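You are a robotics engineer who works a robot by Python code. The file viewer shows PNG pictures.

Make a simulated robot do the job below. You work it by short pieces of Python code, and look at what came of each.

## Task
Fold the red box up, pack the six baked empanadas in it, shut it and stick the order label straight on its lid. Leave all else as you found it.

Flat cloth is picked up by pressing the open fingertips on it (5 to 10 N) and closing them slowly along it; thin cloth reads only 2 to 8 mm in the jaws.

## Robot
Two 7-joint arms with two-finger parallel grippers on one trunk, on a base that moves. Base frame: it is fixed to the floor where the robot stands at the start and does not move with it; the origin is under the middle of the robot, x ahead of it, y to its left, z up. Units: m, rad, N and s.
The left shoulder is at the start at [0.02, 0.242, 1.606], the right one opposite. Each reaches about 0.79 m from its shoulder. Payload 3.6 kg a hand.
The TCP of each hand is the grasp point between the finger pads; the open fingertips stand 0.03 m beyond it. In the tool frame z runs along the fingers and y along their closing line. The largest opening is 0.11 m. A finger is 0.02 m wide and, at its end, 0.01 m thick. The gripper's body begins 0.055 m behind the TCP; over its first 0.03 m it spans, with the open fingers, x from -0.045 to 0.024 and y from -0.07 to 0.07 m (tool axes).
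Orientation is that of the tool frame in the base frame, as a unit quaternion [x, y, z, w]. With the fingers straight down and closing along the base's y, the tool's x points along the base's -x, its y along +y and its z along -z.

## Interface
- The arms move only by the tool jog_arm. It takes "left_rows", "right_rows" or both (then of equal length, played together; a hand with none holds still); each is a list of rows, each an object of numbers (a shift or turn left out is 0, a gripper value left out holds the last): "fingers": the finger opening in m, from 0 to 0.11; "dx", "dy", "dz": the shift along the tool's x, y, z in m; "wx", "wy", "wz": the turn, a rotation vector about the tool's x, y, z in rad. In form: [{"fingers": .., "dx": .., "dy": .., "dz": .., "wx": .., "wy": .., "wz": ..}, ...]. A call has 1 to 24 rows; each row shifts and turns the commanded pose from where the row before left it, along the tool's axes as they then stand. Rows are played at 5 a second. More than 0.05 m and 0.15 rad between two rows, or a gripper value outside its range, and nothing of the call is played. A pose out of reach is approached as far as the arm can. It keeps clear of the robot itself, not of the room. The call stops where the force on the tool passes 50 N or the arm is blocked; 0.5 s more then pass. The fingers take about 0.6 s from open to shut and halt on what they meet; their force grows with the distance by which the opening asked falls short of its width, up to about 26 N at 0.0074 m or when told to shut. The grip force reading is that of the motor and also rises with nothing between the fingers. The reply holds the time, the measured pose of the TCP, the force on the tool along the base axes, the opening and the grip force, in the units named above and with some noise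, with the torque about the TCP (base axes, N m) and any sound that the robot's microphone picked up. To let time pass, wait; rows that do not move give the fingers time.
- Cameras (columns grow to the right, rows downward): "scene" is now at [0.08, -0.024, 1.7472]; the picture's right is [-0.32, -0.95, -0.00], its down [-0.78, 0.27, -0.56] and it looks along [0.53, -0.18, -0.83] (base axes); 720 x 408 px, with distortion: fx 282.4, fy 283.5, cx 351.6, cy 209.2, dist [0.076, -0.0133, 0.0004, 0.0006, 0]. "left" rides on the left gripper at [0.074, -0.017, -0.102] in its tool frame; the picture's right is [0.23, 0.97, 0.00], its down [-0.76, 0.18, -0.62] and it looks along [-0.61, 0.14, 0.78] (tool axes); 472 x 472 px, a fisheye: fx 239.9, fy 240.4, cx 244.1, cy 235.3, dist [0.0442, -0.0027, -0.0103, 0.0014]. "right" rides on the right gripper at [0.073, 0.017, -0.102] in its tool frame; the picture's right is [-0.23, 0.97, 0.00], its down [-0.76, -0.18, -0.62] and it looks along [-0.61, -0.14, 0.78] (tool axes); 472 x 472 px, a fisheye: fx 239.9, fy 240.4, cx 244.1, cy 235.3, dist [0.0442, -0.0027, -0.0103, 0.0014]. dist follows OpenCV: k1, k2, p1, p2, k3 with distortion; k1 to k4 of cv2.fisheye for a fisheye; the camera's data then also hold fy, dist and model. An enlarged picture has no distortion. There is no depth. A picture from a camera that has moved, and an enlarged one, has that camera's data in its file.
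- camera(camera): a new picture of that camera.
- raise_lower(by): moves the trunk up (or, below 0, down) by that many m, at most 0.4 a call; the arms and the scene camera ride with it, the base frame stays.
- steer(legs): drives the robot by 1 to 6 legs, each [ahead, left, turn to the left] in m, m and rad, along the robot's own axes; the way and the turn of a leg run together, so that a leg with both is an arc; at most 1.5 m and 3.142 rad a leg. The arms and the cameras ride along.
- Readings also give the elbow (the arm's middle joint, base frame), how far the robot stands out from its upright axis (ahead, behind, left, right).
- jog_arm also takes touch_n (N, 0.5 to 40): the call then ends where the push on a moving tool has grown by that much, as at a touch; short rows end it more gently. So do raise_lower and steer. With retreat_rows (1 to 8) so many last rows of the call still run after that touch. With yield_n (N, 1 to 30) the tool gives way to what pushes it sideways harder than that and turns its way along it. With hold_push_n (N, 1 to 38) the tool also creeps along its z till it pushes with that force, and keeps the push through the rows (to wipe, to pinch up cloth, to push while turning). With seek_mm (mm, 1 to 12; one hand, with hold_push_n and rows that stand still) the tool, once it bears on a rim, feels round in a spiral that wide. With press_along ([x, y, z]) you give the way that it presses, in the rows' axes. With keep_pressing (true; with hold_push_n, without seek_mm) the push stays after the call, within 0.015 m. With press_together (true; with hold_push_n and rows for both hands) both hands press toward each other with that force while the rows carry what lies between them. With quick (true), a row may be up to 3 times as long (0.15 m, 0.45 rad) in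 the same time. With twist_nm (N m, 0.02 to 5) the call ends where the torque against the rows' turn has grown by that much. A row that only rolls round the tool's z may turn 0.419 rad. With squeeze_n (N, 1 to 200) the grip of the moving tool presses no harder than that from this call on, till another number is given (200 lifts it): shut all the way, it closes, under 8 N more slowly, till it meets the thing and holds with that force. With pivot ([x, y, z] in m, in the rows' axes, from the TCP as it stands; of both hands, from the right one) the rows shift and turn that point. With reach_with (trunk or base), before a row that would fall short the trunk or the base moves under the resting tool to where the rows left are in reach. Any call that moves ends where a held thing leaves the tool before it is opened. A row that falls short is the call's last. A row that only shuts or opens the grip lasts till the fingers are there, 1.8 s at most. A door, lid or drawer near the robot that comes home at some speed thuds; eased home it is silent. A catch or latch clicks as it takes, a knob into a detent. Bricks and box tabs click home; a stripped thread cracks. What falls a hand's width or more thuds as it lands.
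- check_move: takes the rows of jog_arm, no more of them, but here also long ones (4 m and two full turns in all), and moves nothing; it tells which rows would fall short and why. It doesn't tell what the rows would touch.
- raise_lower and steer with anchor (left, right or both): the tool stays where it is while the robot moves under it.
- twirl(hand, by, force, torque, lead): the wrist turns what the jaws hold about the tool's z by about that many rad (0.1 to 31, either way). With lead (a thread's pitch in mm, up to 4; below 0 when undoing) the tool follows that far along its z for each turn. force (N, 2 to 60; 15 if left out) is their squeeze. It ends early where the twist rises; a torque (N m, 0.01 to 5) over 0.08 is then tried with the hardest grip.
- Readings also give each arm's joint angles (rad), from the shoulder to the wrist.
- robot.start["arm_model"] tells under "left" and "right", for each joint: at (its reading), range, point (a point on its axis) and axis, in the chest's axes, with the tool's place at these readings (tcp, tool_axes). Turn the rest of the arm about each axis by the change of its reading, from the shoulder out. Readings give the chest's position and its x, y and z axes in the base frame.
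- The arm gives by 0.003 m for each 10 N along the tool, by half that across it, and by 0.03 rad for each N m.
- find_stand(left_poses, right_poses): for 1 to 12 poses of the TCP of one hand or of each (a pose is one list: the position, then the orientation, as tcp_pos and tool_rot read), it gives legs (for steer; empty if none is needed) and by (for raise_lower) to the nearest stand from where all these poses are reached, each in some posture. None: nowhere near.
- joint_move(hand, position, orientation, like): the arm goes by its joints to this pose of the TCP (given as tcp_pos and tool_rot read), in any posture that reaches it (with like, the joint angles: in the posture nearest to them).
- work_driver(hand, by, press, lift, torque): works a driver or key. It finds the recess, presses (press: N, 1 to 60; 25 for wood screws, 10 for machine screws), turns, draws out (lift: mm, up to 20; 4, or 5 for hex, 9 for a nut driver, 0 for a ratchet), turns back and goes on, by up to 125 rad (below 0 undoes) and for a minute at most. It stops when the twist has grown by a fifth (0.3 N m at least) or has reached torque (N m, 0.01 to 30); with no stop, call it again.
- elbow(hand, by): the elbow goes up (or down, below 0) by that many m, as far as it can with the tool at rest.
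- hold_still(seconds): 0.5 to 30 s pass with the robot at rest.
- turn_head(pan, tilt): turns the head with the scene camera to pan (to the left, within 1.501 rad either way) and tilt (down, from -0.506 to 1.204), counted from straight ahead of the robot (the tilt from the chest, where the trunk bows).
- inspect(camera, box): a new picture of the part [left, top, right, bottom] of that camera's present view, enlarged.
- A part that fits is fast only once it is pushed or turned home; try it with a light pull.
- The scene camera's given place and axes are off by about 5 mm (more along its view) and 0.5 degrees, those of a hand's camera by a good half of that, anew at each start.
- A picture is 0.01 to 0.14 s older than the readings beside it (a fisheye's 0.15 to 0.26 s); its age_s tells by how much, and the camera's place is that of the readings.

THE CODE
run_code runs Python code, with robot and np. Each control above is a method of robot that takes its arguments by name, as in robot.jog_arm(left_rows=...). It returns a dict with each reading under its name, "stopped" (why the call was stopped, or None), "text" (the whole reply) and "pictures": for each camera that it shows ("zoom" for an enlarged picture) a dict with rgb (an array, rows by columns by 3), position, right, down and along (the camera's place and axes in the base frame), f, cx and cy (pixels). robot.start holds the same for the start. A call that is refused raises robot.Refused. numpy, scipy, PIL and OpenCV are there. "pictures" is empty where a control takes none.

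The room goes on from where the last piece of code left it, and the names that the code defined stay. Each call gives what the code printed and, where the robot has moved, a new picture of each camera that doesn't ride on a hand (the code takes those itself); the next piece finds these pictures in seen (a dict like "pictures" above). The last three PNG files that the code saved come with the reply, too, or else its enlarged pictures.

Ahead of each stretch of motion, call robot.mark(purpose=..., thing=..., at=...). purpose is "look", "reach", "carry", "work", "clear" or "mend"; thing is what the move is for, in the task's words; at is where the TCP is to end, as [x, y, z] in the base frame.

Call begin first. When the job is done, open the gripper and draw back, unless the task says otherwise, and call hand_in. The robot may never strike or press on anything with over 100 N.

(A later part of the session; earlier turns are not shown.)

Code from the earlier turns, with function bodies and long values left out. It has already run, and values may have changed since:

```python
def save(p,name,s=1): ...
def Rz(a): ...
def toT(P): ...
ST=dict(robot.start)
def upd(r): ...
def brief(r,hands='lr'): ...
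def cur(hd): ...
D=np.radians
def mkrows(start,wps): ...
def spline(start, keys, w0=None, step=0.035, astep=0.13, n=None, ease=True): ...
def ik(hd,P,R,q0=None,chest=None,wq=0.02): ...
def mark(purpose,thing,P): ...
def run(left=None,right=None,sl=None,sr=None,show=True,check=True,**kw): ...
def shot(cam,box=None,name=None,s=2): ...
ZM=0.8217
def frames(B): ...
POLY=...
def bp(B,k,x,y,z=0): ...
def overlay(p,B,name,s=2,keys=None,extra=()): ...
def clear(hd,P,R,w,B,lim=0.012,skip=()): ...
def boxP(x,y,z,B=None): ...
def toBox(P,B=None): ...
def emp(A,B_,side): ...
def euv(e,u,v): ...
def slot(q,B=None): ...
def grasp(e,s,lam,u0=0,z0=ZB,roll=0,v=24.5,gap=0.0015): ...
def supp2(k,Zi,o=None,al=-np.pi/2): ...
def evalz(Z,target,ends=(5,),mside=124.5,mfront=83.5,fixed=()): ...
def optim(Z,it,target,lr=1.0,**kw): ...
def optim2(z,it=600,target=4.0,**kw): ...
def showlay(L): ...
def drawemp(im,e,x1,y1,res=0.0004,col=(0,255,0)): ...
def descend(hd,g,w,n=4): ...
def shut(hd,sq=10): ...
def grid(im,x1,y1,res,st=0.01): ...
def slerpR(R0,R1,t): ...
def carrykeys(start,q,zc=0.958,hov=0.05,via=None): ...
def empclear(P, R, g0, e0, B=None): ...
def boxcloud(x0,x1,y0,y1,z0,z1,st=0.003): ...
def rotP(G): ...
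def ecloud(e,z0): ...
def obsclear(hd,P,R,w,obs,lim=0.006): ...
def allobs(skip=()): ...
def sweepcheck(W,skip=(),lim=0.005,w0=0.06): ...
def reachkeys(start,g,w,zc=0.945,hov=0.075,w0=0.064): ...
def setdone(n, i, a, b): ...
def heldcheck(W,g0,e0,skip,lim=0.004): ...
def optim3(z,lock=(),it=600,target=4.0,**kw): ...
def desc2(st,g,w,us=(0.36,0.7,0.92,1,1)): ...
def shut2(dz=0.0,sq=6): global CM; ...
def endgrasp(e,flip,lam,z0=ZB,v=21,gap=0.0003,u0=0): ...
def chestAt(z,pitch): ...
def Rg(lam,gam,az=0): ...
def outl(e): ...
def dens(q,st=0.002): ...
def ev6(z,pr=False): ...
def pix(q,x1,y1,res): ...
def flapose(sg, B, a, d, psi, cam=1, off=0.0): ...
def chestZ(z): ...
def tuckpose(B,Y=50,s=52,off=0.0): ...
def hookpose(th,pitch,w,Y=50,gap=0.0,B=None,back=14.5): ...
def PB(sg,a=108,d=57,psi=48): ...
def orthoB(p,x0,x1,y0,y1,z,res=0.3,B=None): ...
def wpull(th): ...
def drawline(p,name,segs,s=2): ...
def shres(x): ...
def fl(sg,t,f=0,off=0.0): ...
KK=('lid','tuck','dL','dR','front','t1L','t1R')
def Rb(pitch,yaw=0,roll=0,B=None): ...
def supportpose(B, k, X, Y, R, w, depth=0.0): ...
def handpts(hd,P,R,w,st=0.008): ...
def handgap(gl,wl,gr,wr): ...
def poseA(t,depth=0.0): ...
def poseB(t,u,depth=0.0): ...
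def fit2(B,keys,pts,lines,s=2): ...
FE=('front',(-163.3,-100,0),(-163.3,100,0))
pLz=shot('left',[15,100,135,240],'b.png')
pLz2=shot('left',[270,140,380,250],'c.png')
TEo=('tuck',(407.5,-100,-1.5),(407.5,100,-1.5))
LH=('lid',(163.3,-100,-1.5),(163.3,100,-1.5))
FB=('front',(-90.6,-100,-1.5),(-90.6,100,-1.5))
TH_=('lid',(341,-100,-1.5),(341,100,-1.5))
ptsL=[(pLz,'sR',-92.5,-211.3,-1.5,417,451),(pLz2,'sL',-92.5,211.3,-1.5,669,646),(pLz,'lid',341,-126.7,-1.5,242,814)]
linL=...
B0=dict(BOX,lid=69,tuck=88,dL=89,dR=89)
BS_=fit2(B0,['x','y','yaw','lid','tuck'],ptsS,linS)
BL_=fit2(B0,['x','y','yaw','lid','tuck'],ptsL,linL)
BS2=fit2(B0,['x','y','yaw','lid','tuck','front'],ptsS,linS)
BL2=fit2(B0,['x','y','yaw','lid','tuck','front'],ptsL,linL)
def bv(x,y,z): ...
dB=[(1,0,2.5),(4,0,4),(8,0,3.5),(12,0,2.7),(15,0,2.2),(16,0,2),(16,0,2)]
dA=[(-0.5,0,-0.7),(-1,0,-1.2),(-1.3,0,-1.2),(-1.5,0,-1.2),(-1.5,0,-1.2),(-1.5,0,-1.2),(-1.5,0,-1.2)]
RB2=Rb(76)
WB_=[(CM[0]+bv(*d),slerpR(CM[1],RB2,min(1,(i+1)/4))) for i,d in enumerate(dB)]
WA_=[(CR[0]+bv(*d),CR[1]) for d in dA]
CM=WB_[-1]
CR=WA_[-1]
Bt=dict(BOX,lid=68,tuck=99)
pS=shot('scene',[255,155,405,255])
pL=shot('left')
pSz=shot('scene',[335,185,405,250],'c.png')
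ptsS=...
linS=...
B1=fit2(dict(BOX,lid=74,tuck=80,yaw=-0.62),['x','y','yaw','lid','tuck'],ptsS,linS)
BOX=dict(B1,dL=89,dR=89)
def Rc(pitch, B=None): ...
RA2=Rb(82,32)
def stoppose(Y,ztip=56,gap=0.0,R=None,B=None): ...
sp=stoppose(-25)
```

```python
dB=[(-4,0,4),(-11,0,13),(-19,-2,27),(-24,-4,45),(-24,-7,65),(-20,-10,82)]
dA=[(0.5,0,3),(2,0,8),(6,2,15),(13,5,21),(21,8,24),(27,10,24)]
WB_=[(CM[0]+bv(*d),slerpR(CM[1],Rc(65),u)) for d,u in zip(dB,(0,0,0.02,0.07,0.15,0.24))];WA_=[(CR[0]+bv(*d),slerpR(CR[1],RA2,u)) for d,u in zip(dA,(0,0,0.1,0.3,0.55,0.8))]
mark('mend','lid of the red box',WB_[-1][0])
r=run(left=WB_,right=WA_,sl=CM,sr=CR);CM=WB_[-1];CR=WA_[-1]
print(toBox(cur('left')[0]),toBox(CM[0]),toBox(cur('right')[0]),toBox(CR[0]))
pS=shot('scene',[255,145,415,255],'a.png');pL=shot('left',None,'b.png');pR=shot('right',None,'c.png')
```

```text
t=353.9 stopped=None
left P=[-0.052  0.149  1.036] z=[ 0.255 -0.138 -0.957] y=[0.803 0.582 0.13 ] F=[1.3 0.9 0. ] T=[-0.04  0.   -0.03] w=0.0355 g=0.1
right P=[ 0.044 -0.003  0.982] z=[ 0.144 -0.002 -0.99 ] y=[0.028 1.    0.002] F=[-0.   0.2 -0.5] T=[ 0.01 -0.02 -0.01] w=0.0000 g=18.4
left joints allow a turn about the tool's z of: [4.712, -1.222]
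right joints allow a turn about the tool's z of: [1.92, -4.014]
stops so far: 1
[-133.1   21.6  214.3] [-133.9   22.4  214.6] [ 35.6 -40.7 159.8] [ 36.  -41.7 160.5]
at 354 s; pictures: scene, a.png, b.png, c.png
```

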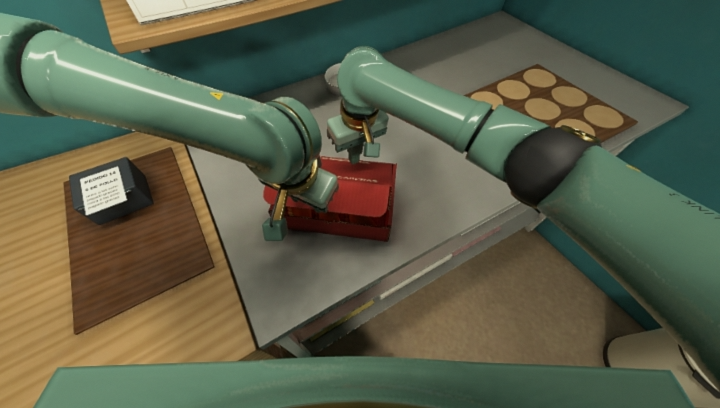

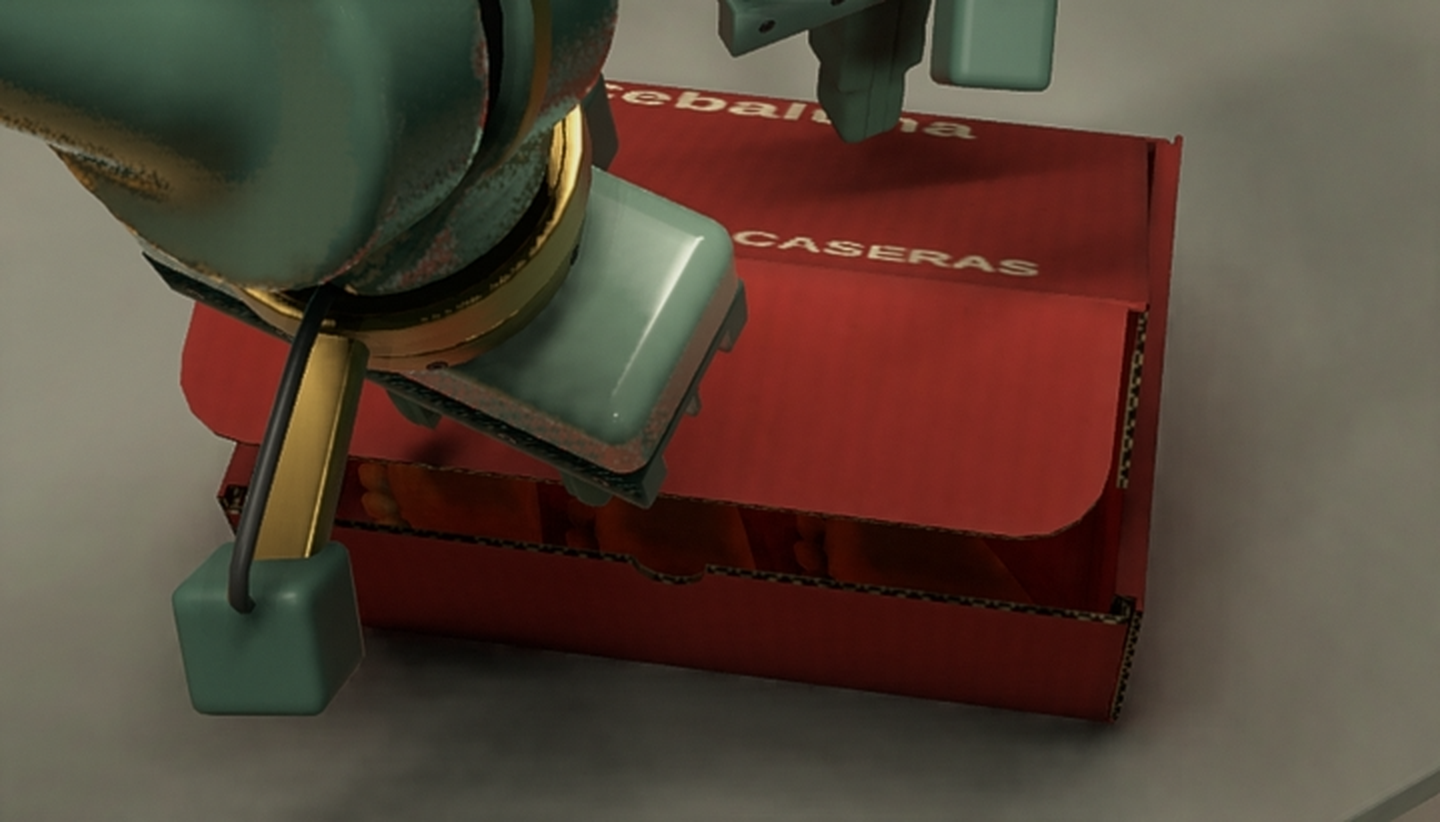

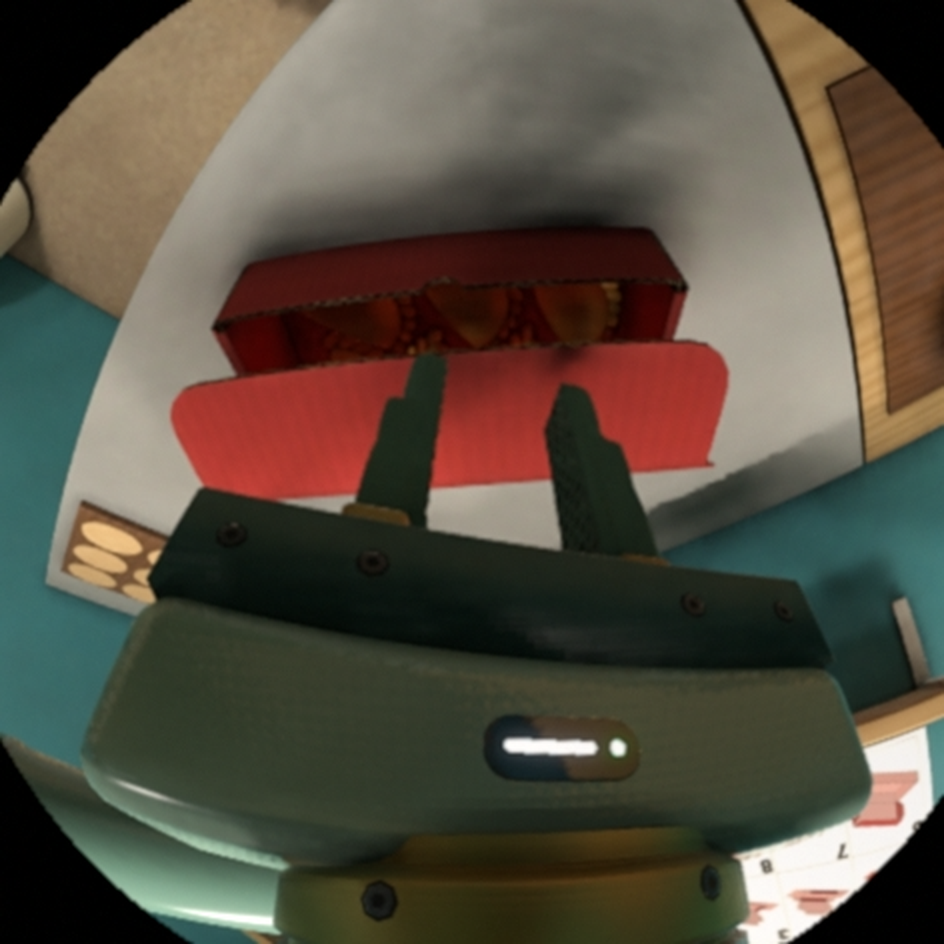

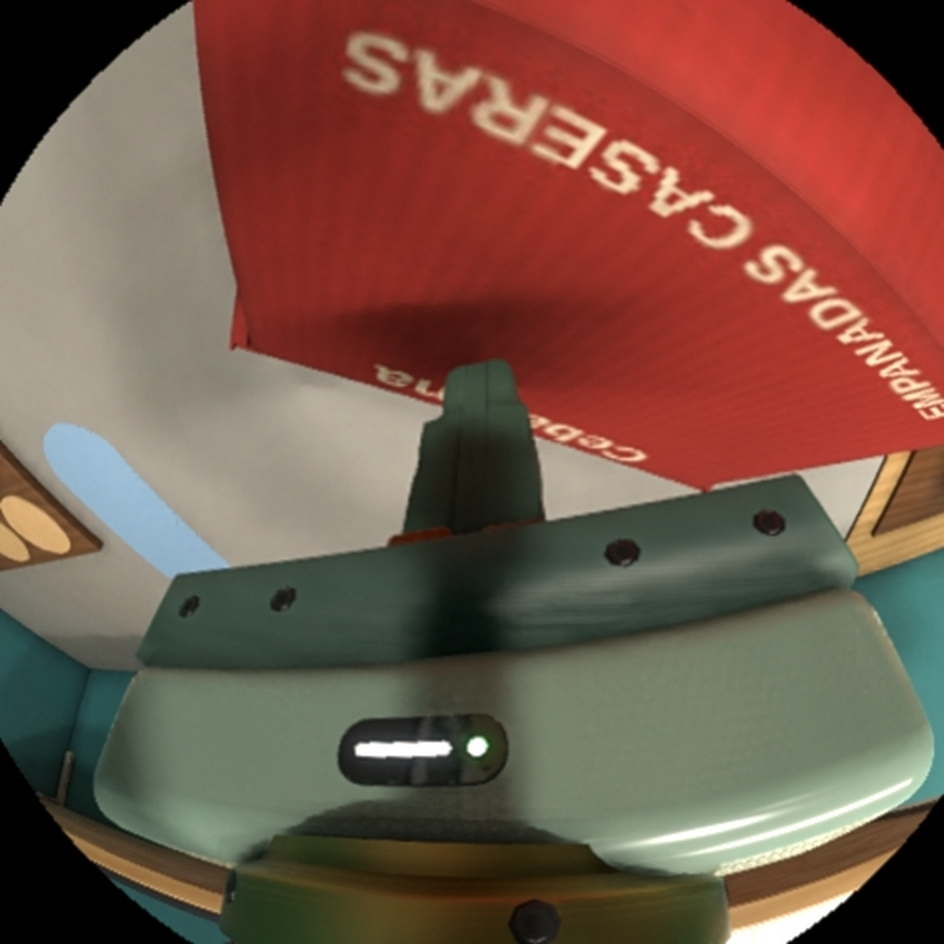

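```python
ptsS=[(pS,'sR',-92.5,-211.3,-1.5,1144,612),(pS,'dR',312.5,-190,0,1123,488),(pS,'lid',341,-126.7,-1.5,1149,305),(pS,'sL',-92.5,211.3,-1.5,218,498),(pS,'sR',-92.5,-138,-1.5,1118,721),(pS,'sR',92.5,-211.3,-1.5,1182,137)]
linS=[(pS,)+TEo+(1020,534),(pS,)+TEo+(400,462),(pS,)+FE+(1080,614),(pS,)+FE+(360,526),(pS,)+LH+(640,85),(pS,)+LH+(1110,134),(pS,)+FB+(380,630),(pS,)+FB+(1090,718)]
ptsL=[(pL,'sR',-92.5,-211.3,-1.5,213,328),(pL,'sL',-92.5,211.3,-1.5,688,289),(pL,'lid',341,126.7,-1.5,714,464)]
linL=[(pL,)+TEo+(230,379),(pL,)+TEo+(670,342),(pL,)+FE+(280,312),(pL,)+FE+(640,278),(pL,)+TH_+(470,486),(pL,)+FB+(420,237)]
ptsR=[(pR,'sR',92.5,-211.3,-1.5,231,349),(pR,'lid',163.3,-126.7,-1.5,250,346),(pR,'lid',163.3,126.7,-1.5,703,487)]
linR=[(pR,)+TH_+(600,60),(pR,)+TH_+(850,245),(pR,'lid',(170,-126.7,-1.5),(330,-126.7,-1.5),200,90)]
B0=dict(BOX,lid=58,tuck=48);ks=['x','y','yaw','lid','tuck']
BS_=fit2(B0,ks,ptsS,linS);BL_=fit2(B0,ks,ptsL,linL);BR_=fit2(B0,ks[:4],ptsR,linR)
for b in (BS_,BL_,BR_): print(toBox([b['x'],b['y'],ZM]))
```

```text
{'x': 0.0415, 'y': 0.0496, 'yaw': -0.6581, 'lid': 58.7124, 'tuck': 44.4574} res mm [ 0.4  0.2 -0.5 -0.7 -0.3  0.4 -0.   0.5  0.3  1.1 -0.  -0.2 -0.3  0.3 -1.3 -1.3  2.6  2.7  0.  -0.5]
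{'x': 0.0423, 'y': 0.0484, 'yaw': -0.6772, 'lid': 58.0467, 'tuck': 49.6452} res mm [ 0.9  0.5  0.9 -1.4 -1.7  0.6  0.3 -0.3 -1.1  0.9 -0.5  0.1]
{'x': 0.039, 'y': 0.0509, 'yaw': -0.6597, 'lid': 57.3071} res mm [-0.1 -2.8  2.9  3.1 -2.5 -1.4 -0.1 -0.8 -0.9]
[ 1.5 -0.3  0. ]
[ 2.9 -0.7  0. ]
[-1.2 -0.7  0. ]
at 354 s; pictures: none, as the robot has not moved
```

```python
BOX=dict(BOX,x=0.0413,y=0.0497,yaw=-0.662,lid=58.2,tuck=48)
RA2=Rb(82,32);sp=stoppose(-25);BY=18;BS=48;WC=0.072
def clamp(t,u,p,w=WC,lift=0.0,s=None):
    B=dict(BOX,lid=t,tuck=u);R=Rc(p);F=frames(B)['tuck'];Pc=(F@np.array([(341+(s or BS))/1000,BY/1000,-0.0015,1]))[:3]
    return Pc-0.03*R[:,2]+R[:,1]*w/2+np.array([0,0,lift]),R
for t,u,p in ((58.2,48,74),(59,58,74),(60,68,74),(61,78,74),(62,88,74),(63,97,74),(64,102,74),(68,102,70),(73,102,65)):
    g=clamp(t,u,p);B=dict(BOX,lid=t,tuck=u);print(t,u,toBox(g[0]),'E',toBox(bp(B,'tuck',407.5,0,0)),clear('left',g[0],g[1],WC,B,0.02)[:3],handgap(g,WC,sp,0))
mark('mend','lid of the red box',sp[0])
r=upd(robot.raise_lower(by=-0.12,anchor='both'));brief(r)
print(toBox(cur('left')[0]),toBox(CM[0]),toBox(cur('right')[0]),toBox(CR[0]))
print(ST['left_joint angles'],toT(ST['left_elbow']),ST['right_joint angles'],toT(ST['right_elbow']))
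```

```text
58.2 48 [-76.5  18.  198.3] E [-120.3    0.   153.4] [(-0.2, 'tipm', 'tuck'), (18.4, 'tipp', 'lid')] [(32.5, 'body', 'R')]
59 58 [-75.   18.  187.6] E [-117.4    0.   139.5] [(0.0, 'tipm', 'tuck'), (12.5, 'tipp', 'lid')] [(32.1, 'body', 'R')]
60 68 [-72.2  18.  176.9] E [-112.5   -0.   126. ] [(-0.0, 'tipm', 'tuck'), (7.7, 'tipp', 'lid')] [(30.3, 'body', 'R')]
61 78 [-67.8  18.  167.2] E [-105.5    0.   113.8] [(0.0, 'tipm', 'tuck'), (4.1, 'tipp', 'lid'), (18.8, 'finm', 'tuck')] [(27.0, 'body', 'R')]
62 88 [-62.2  18.  158.8] E [-96.9   0.  103.5] [(-0.0, 'tipm', 'tuck'), (2.3, 'tipp', 'lid'), (16.3, 'finm', 'tuck')] [(23.6, 'body', 'R')]
63 97 [-56.3  18.  152.1] E [-88.   -0.   95.6] [(-0.0, 'tipm', 'tuck'), (1.8, 'tipp', 'lid'), (13.5, 'finm', 'tuck')] [(20.1, 'body', 'R')]
64 102 [-53.1  18.  147.6] E [-82.9  -0.   90.6] [(-0.0, 'tipm', 'tuck'), (1.0, 'tipp', 'lid'), (11.6, 'finm', 'tuck')] [(18.5, 'body', 'R')]
68 102 [-57.9  18.  137.3] E [-83.7   0.   78.4] [(-0.0, 'tipm', 'tuck'), (1.0, 'tipp', 'lid'), (11.6, 'finm', 'tuck')] [(30.3, 'body', 'R')]
73 102 [-63.   18.  123.9] E [-83.5  -0.   63. ] [(-0.0, 'tipm', 'tuck'), (1.0, 'tipp', 'lid'), (5.2, 'tipm', 'front')] [(41.3, 'body', 'R')]
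t=356.2 stopped=None
left P=[-0.053  0.15   1.036] z=[ 0.255 -0.139 -0.957] y=[0.801 0.585 0.128] F=[-1.  -0.4  0.1] T=[0.04 0.01 0.02] w=0.0355 g=0.0
right P=[ 0.043 -0.003  0.983] z=[ 0.146 -0.002 -0.989] y=[0.028 1.    0.002] F=[ 0.3  0.7 -0.5] T=[-0.01 -0.   -0.02] w=0.0000 g=18.2
stops so far: 1
[-135.6   20.8  213.8] [-135.3   21.8  214.6] [ 33.8 -40.3 160.8] [ 35.  -41.2 160.5]
[2.145, 0.508, -1.785, 2.262, 2.053, -1.665, 1.806] [0.044 0.421 1.275] [1.513, 0.133, -1.227, 1.347, 1.908, -2.101, 1.351] [-0.231 -0.144  1.109]
at 356 s; pictures: scene
```

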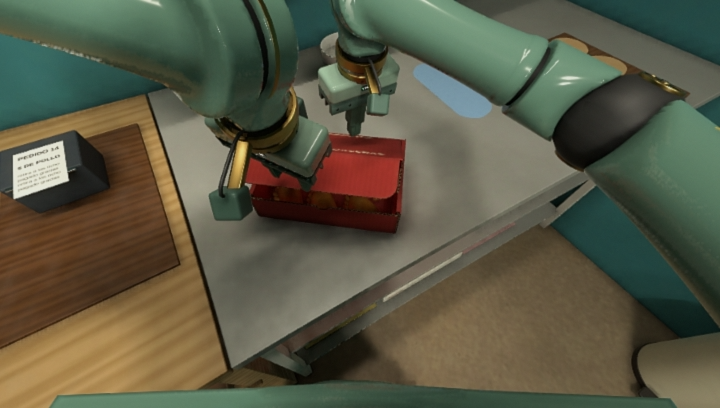

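```python
spc=(sp[0]+bv(-1.5,0,0),sp[1])
g0_=clamp(58.2,48,74,lift=0.007)
WB_=spline(CM,[(boxP(-100,19,219),slerpR(CM[1],g0_[1],0.6),0.06),(g0_[0]+[0,0,0.006],slerpR(CM[1],g0_[1],0.95),WC),(g0_[0],g0_[1],WC)],w0=0.036,step=0.03,astep=0.13)
WA_=spline(CR,[(sp[0]+bv(-12,-3,55),RA2),(sp[0]+bv(9,0,24),RA2),(sp[0]+bv(7,0,3),RA2),spc],n=len(WB_))
print(len(WB_))
for a,b in zip(WA_,WB_): print(toBox(a[0]),clear('right',a[0],a[1],0,BOX,0.02)[:1],toBox(b[0]),clear('left',b[0],b[1],b[2],BOX,0.02)[:1],handgap(b,b[2],a,0))
print(robot.check_move(left_rows=mkrows(CM,WB_+[clamp(62,88,74),clamp(64,102,74),clamp(73,102,65)]),right_rows=mkrows(CR,WA_+[spc]*3))['text'])
```

```text
11
[ 44.  -39.4 160.1] [(13.2, 'tipp', 'lid')] [-132.    21.4  215.8] [] []
[ 58.1 -36.7 157.6] [(19.0, 'tipp', 'lid')] [-126.4   20.9  217.3] [] []
[ 71.  -34.2 153.4] [] [-120.6   20.4  218.2] [] []
[ 82.4 -32.2 148. ] [] [-114.6   20.   218.7] [] []
[ 92.5 -30.5 141.9] [] [-108.4   19.5  218.9] [] []
[102.1 -29.  134. ] [] [-102.2   19.1  219. ] [] []
[111.1 -27.8 122.5] [(18.8, 'tipp', 'lid')] [-95.   18.7 218.7] [] []
[115.2 -27.2 110. ] [(12.5, 'tipp', 'back')] [-86.1  18.4 217.3] [] [(55.8, 'body', 'R')]
[114.5 -27.2  95.4] [(9.2, 'tipp', 'lid')] [-78.8  18.1 214.5] [(15.8, 'tipm', 'tuck')] [(43.9, 'body', 'R')]
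[111.5 -27.2  87.4] [(4.5, 'finp', 'back')] [-76.5  18.  211. ] [(12.1, 'tipm', 'tuck')] [(36.8, 'body', 'R')]
[104.7 -27.2  85.7] [(-1.4, 'tipp', 'back')] [-76.5  18.  205.3] [(6.5, 'tipm', 'tuck')] [(30.7, 'body', 'R')]
every row is in reach
at 356 s; pictures: scene
```

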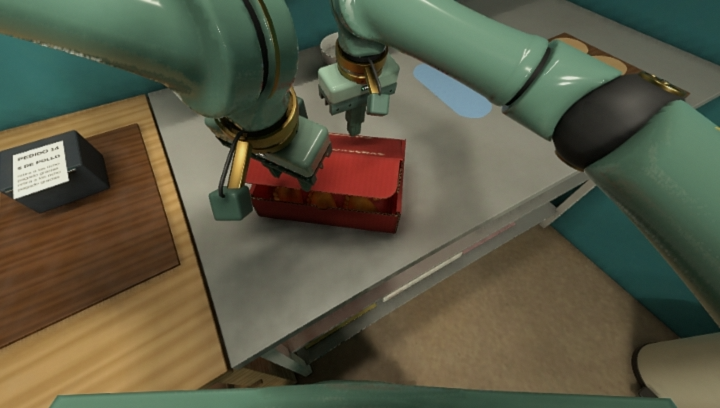

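```python
mark('mend','tuck flap of the red box',g0_[0])
r=run(left=WB_,right=WA_,sl=CM,sr=CR);CM=g0_;CR=spc
print(toBox(cur('left')[0]),toBox(CM[0]),toBox(cur('right')[0]),toBox(CR[0]))
pS=shot('scene',[235,110,425,245]);pL=shot('left');pR=shot('right')
overlay(pS,BOX,'a.png',keys=KK);overlay(pL,BOX,'b.png',keys=KK);overlay(pR,BOX,'c.png',keys=KK+('back',))
```

```text
t=358.7 stopped=None
left P=[-0.008  0.109  1.027] z=[ 0.217 -0.171 -0.961] y=[ 0.758 -0.591  0.276] F=[-1.3 -0.5  0.6] T=[-0.04 -0.03 -0.02] w=0.0721 g=0.0
right P=[ 0.108 -0.034  0.906] z=[ 0.144 -0.016 -0.989] y=[ 0.101  0.995 -0.001] F=[ 0.2 -0.4 -0.4] T=[-0.    0.01  0.01] w=0.0000 g=18.4
left joints allow a turn about the tool's z of: [3.84, -3.316]
right joints allow a turn about the tool's z of: [1.92, -3.84]
stops so far: 1
[-75.7  16.7 205.5] [-76.5  18.  205.3] [103.9 -25.3  84.7] [104.7 -27.2  85.7]
at 359 s; pictures: scene, a.png, b.png, c.png
```

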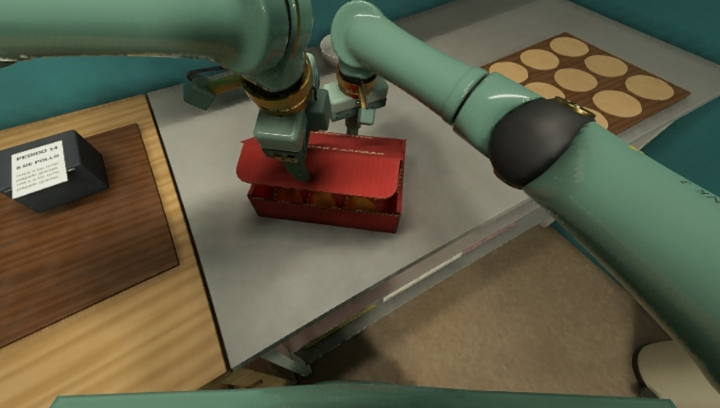

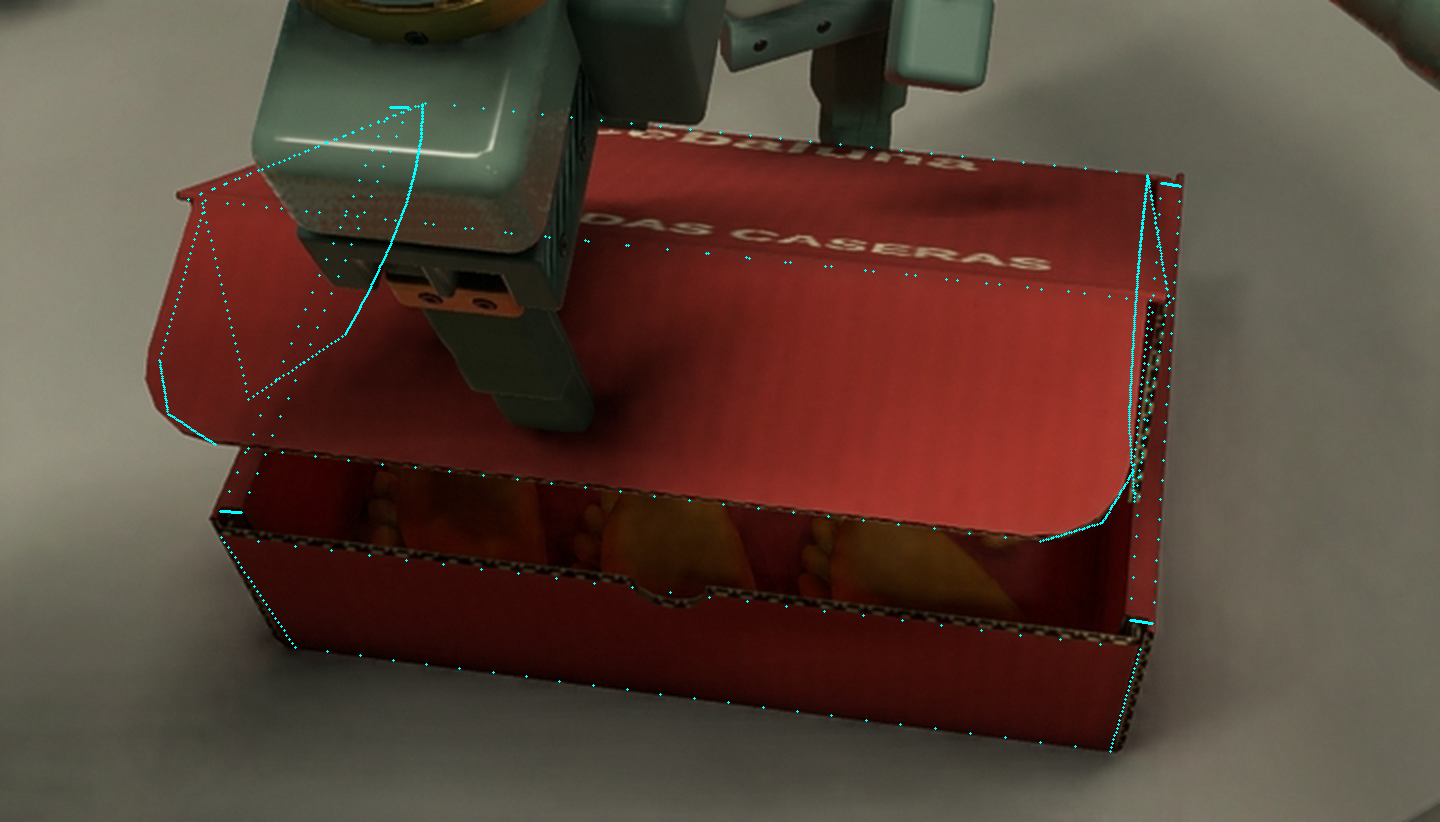

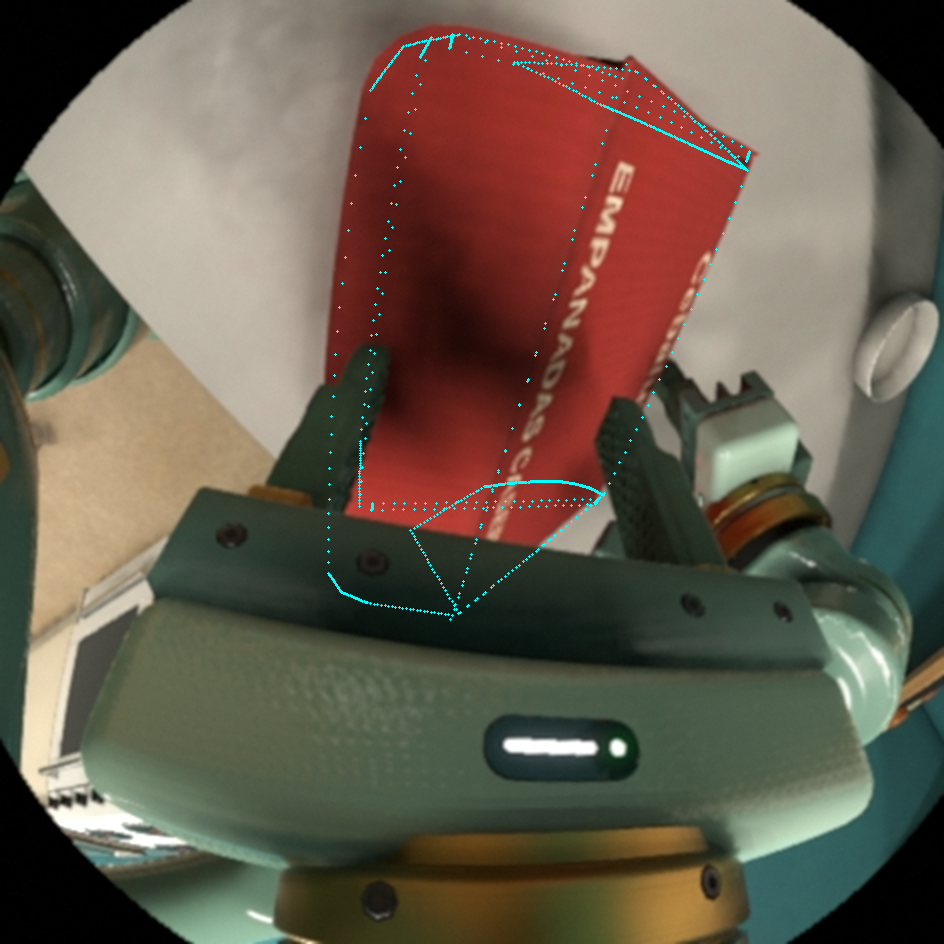

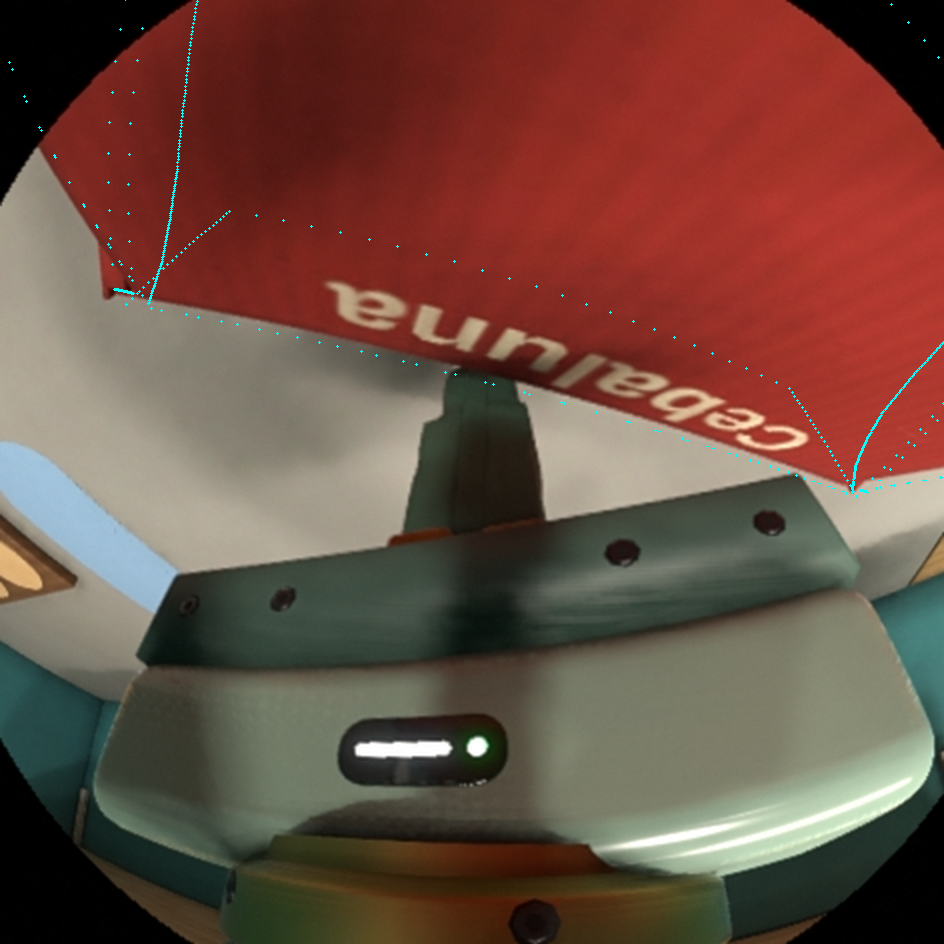

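```python
BY=6;WC=0.0685;spc2=(spc[0]+bv(-2.5,0,0),spc[1])
PH1=[(58.4,51,72.5),(59,59,71),(60,69,70),(61,79,70),(62,88,70),(63,96,70),(63.7,101,70),(64,103,70)]
for t,u,p in PH1+[(68,103,66),(73,103,61)]:
    g=clamp(t,u,p,WC);B=dict(BOX,lid=t,tuck=u);print(t,u,toBox(g[0]),'E',toBox(bp(B,'tuck',407.5,0,0)),clear('left',g[0],g[1],WC,B,0.02)[:3],handgap(g,WC,spc2,0))
g1=clamp(58.2,48,74,WC,lift=0.003);WB_=[g1+(WC,)]+[clamp(*a,WC)+(WC,) for a in PH1];WB_.append(WB_[-1])
print(robot.check_move(left_rows=mkrows(CM,WB_+[clamp(73,103,61,WC)]),right_rows=mkrows(CR,[spc2]*(len(WB_)+1)))['text'])
```

```text
58.4 51 [-78.9   6.  195.3] E [-119.6    0.   149.3] [(0.0, 'tipm', 'tuck'), (15.1, 'tipp', 'lid'), (19.0, 'tipp', 'tuck')] [(30.6, 'body', 'R')]
59 59 [-78.4   6.  187.6] E [-116.9    0.   138.5] [(0.0, 'tipm', 'tuck'), (11.8, 'tipp', 'lid'), (19.2, 'tipp', 'tuck')] [(32.8, 'body', 'R')]
60 69 [-76.1   6.  177.4] E [-111.8   -0.   125. ] [(-0.0, 'tipm', 'tuck'), (8.0, 'tipp', 'lid')] [(32.9, 'body', 'R')]
61 79 [-71.6   6.  167.8] E [-104.7    0.   113.1] [(-0.0, 'tipm', 'tuck'), (4.6, 'tipp', 'lid'), (18.6, 'finp', 'lid')] [(29.7, 'body', 'R')]
62 88 [-66.6   6.  159.9] E [-96.9   0.  103.5] [(-0.0, 'tipm', 'tuck'), (2.7, 'tipp', 'lid'), (17.0, 'finp', 'lid')] [(25.7, 'body', 'R')]
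63 96 [-61.5   6.  153.6] E [-89.1  -0.   96. ] [(-0.0, 'tipm', 'tuck'), (2.0, 'tipp', 'lid'), (14.9, 'finm', 'tuck')] [(22.8, 'body', 'R')]
63.7 101 [-58.1   6.  149.9] E [-83.9  -0.   91.9] [(-0.0, 'tipm', 'tuck'), (1.8, 'tipp', 'lid'), (13.3, 'finm', 'tuck')] [(20.8, 'body', 'R')]
64 103 [-56.7   6.  148.5] E [-81.8  -0.   90.3] [(-0.0, 'tipm', 'tuck'), (2.4, 'tipp', 'lid'), (12.6, 'finm', 'tuck')] [(20.0, 'body', 'R')]
68 103 [-61.6   6.  137.9] E [-82.6   0.   78.1] [(-0.0, 'tipm', 'tuck'), (2.4, 'tipp', 'lid'), (12.6, 'finm', 'tuck')] [(31.1, 'body', 'R')]
73 103 [-66.7   6.  124.3] E [-82.4   0.   62.9] [(-0.0, 'tipm', 'tuck'), (2.4, 'tipp', 'lid'), (5.5, 'tipm', 'front')] [(34.6, 'body', 'R')]
every row is in reach
at 359 s; pictures: scene
```

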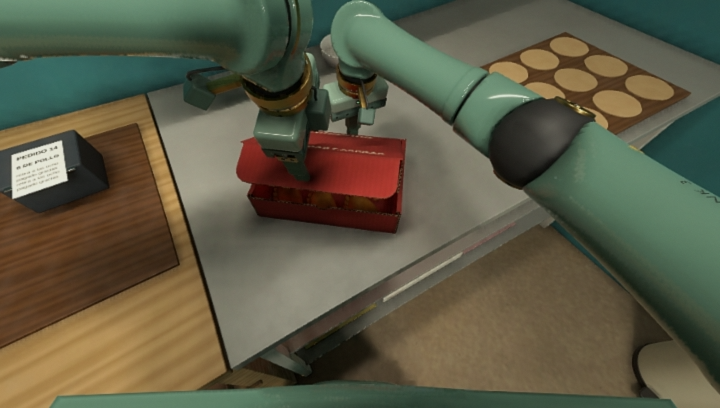

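```python
mark('work','tuck flap of the red box',WB_[-1][0])
r=run(left=WB_,right=[spc2]*len(WB_),sl=CM,sr=CR);CM=WB_[-1][:2];CR=spc2
print(toBox(cur('left')[0]),toBox(CM[0]),toBox(cur('right')[0]),toBox(CR[0]))
pS=shot('scene',[235,110,425,245]);pL=shot('left');pR=shot('right')
Bt=dict(BOX,lid=64,tuck=103)
overlay(pS,Bt,'a.png',keys=KK);overlay(pL,Bt,'b.png',keys=KK);save(pS,'c.png',2)
```

```text
t=360.8 stopped=None
left P=[-0.001  0.088  0.97 ] z=[ 0.262 -0.206 -0.943] y=[ 0.744 -0.578  0.334] F=[-3.9  3.7  1.9] T=[0.19 0.19 0.  ] w=0.0689 g=1.9
right P=[ 0.105 -0.034  0.908] z=[ 0.144 -0.015 -0.989] y=[ 0.099  0.995 -0.001] F=[ 3.2 -1.5  1.4] T=[-0.03 -0.02 -0.03] w=0.0000 g=18.4
left joints allow a turn about the tool's z of: [3.491, -2.618]
right joints allow a turn about the tool's z of: [1.92, -3.84]
stops so far: 1
[-57.2   4.5 148.7] [-56.7   6.  148.5] [101.7 -26.8  86.4] [102.2 -27.2  85.7]
at 361 s; pictures: scene, a.png, b.png, c.png
```

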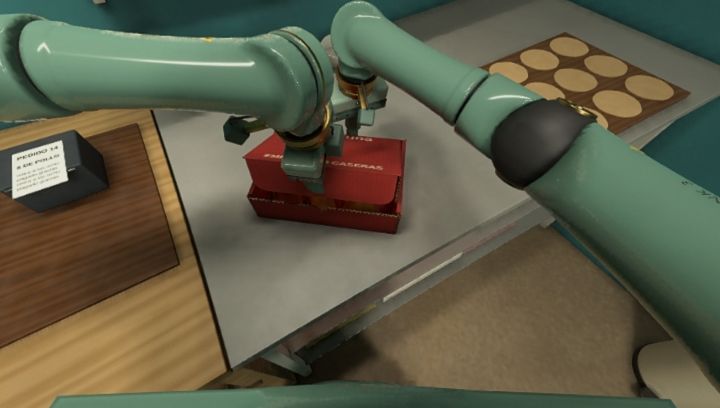

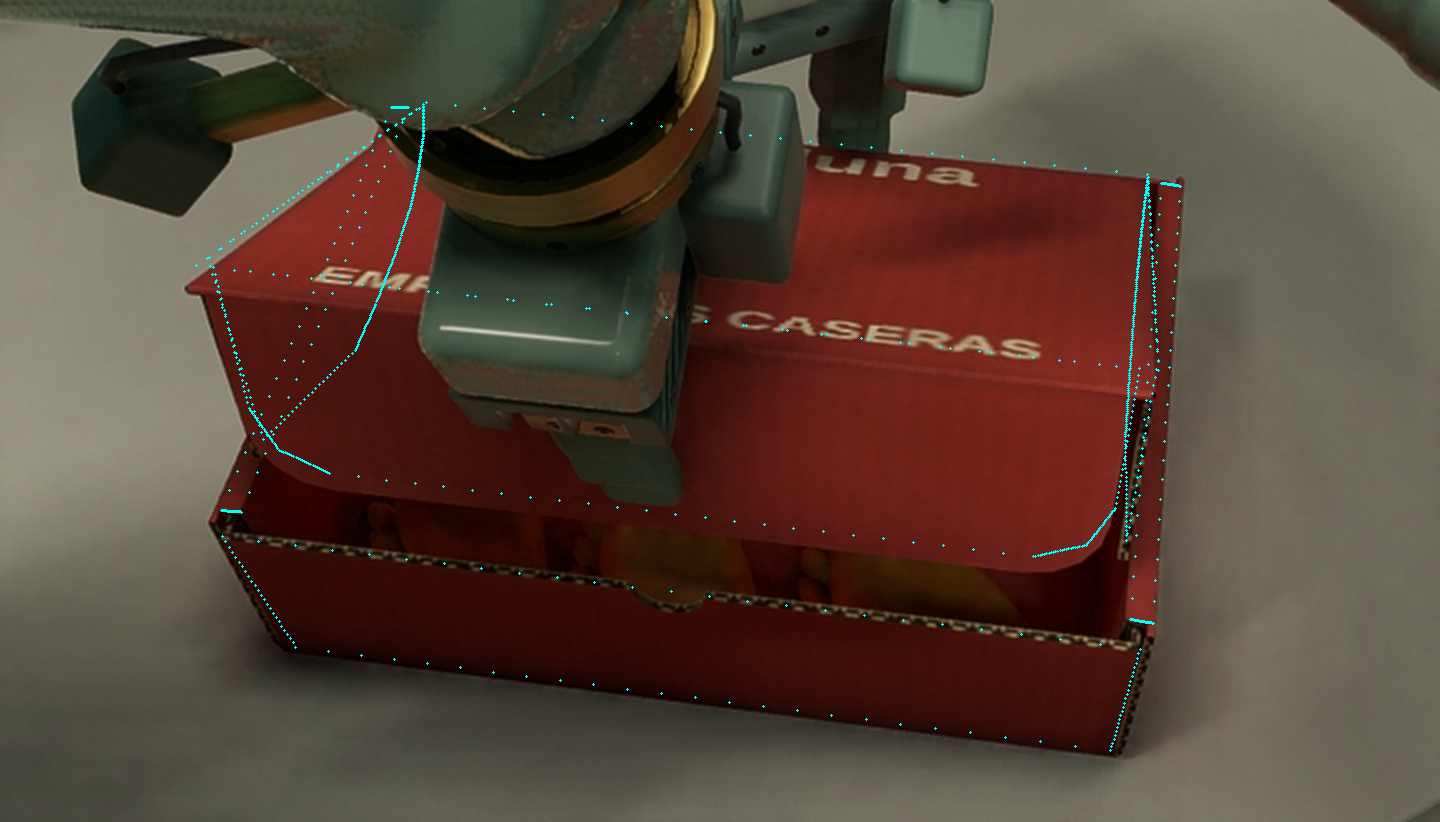

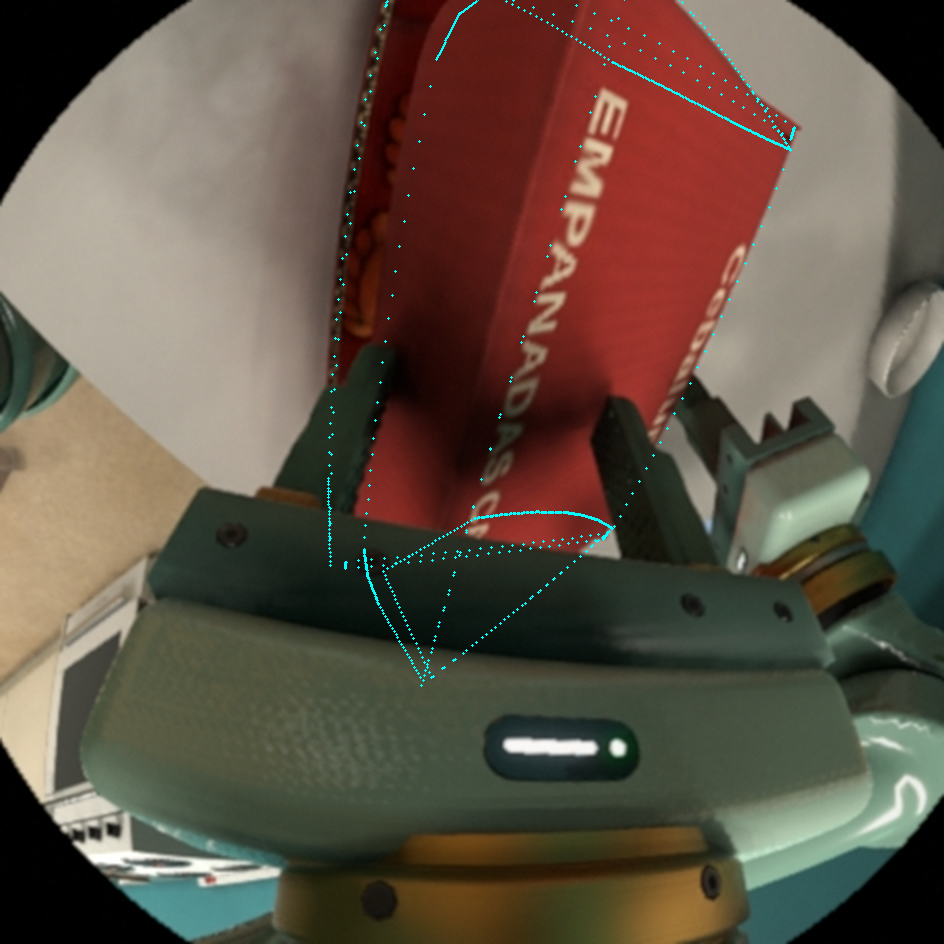

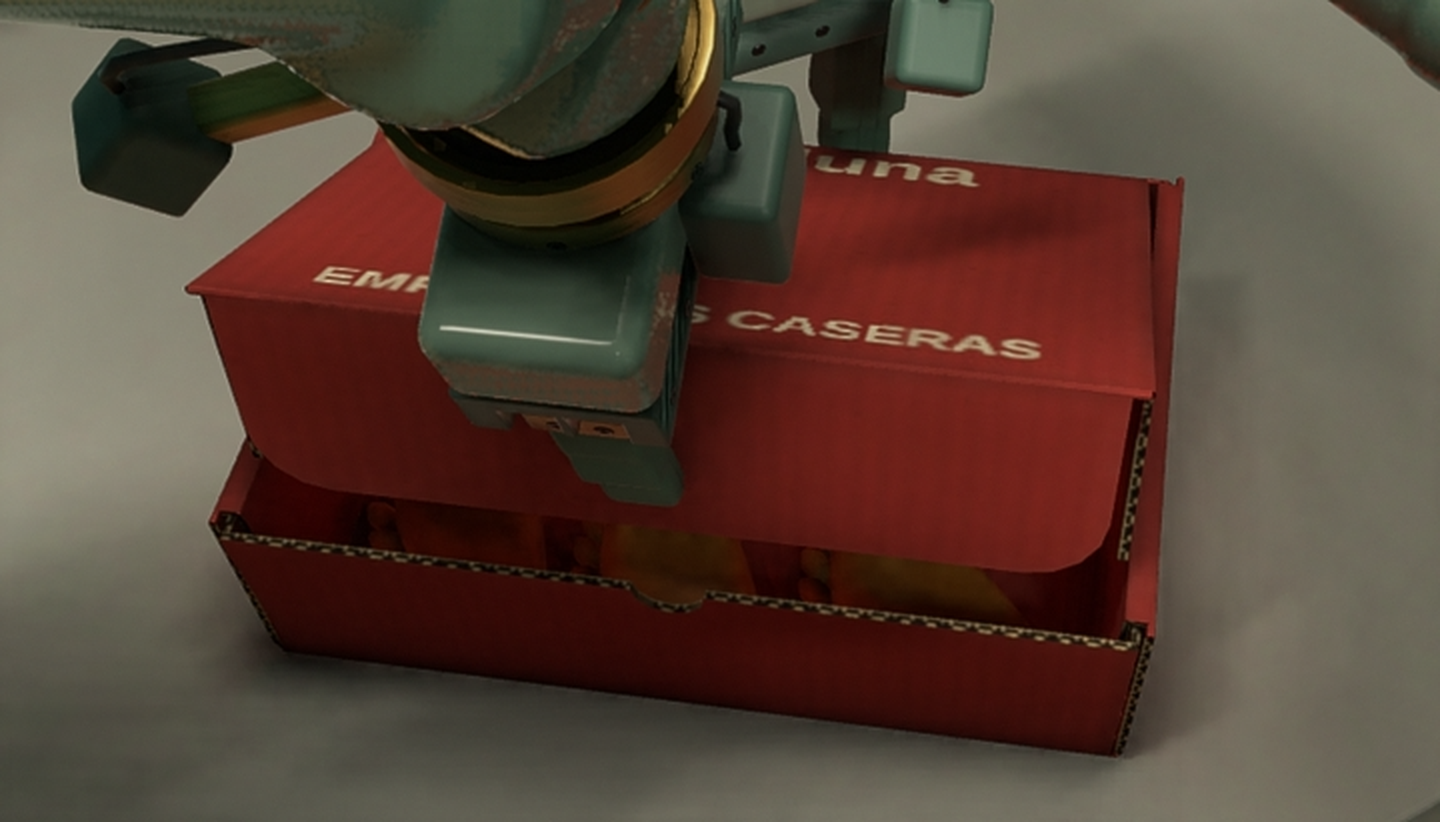

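```python
ptsS=[(pS,'sR',-92.5,-211.3,-1.5,1155,637),(pS,'dR',312.5,-190,0,1123,559),(pS,'lid',341,-126.7,-1.5,1157,391),(pS,'lid',341,126.7,-1.5,185,290),(pS,'sL',-92.5,211.3,-1.5,209,522),(pS,'sR',-92.5,-138,-1.5,1123,755),(pS,'sR',92.5,-211.3,-1.5,1184,178)]
linS=[(pS,)+TEo+(1040,571),(pS,)+TEo+(330,488),(pS,)+FE+(1090,639),(pS,)+FE+(300,545),(pS,)+LH+(900,155),(pS,)+LH+(1130,179),(pS,)+FB+(320,654),(pS,)+FB+(1090,752)]
pLz=shot('left',[150,10,300,200],'a.png')
BS_=fit2(dict(BOX,lid=67,tuck=100),['x','y','yaw','lid','tuck'],ptsS,linS)
linL=[(pL,)+TEo+(424,55),(pL,)+TEo+(385,240),(pL,)+TEo+(375,330),(pL,)+FE+(382,15),(pL,)+FE+(345,215),(pL,)+FE+(335,330),(pL,)+TH_+(568,5),(pL,)+TH_+(520,200),(pL,)+TH_+(487,340),(pL,)+LH+(770,205),(pL,)+LH+(700,365)]
BL_=fit2(dict(BS_),['x','y','yaw','lid','tuck'],[(pL,'sL',92.5,211.3,-1.5,801,128)],linL)
l=cur('left')
for b in (BS_,BL_): print(toBox([b['x'],b['y'],ZM]),'E',toBox(bp(b,'tuck',407.5,0,0),b),'front',toBox(bp(b,'front',-163.3,0,0),b),clear('left',l[0],l[1],WC,b,0.02)[:3],toBox(l[0]+l[1][:,2]*0.03-l[1][:,1]*(WC/2+0.01),b))
```

```text
{'x': 0.0411, 'y': 0.0508, 'yaw': -0.6612, 'lid': 66.2934, 'tuck': 105.476} res mm [-0.1  0.5 -0.6 -1.  -1.3  0.4  2.9 -0.6 -0.4  0.7 -0.4  1.3 -0.3  0.  -0.2  0.2 -1.6 -1.   2.6  3.  -0.8 -0.6]
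{'x': 0.0404, 'y': 0.0508, 'yaw': -0.664, 'lid': 67.5388, 'tuck': 104.0892} res mm [-1.4 -0.5 -0.4  0.7 -0.3  0.3  0.7 -0.   1.1 -0.1 -1.   0.4 -0.3]
[-0.8  0.7  0. ] E [-79.5   0.   82.8] front [-96.6  -0.   72.5] [(2.1, 'tipm', 'tuck'), (6.8, 'tipp', 'lid'), (12.8, 'finm', 'tuck')] [-88.    3.8 105.7]
[-1.3  0.3  0. ] E [-81.3   0.   79.3] front [-96.6   0.   72.5] [(0.6, 'tipm', 'tuck'), (9.5, 'tipp', 'lid'), (11.3, 'finm', 'tuck')] [-87.5   3.9 105.7]
at 361 s; pictures: a.png
```

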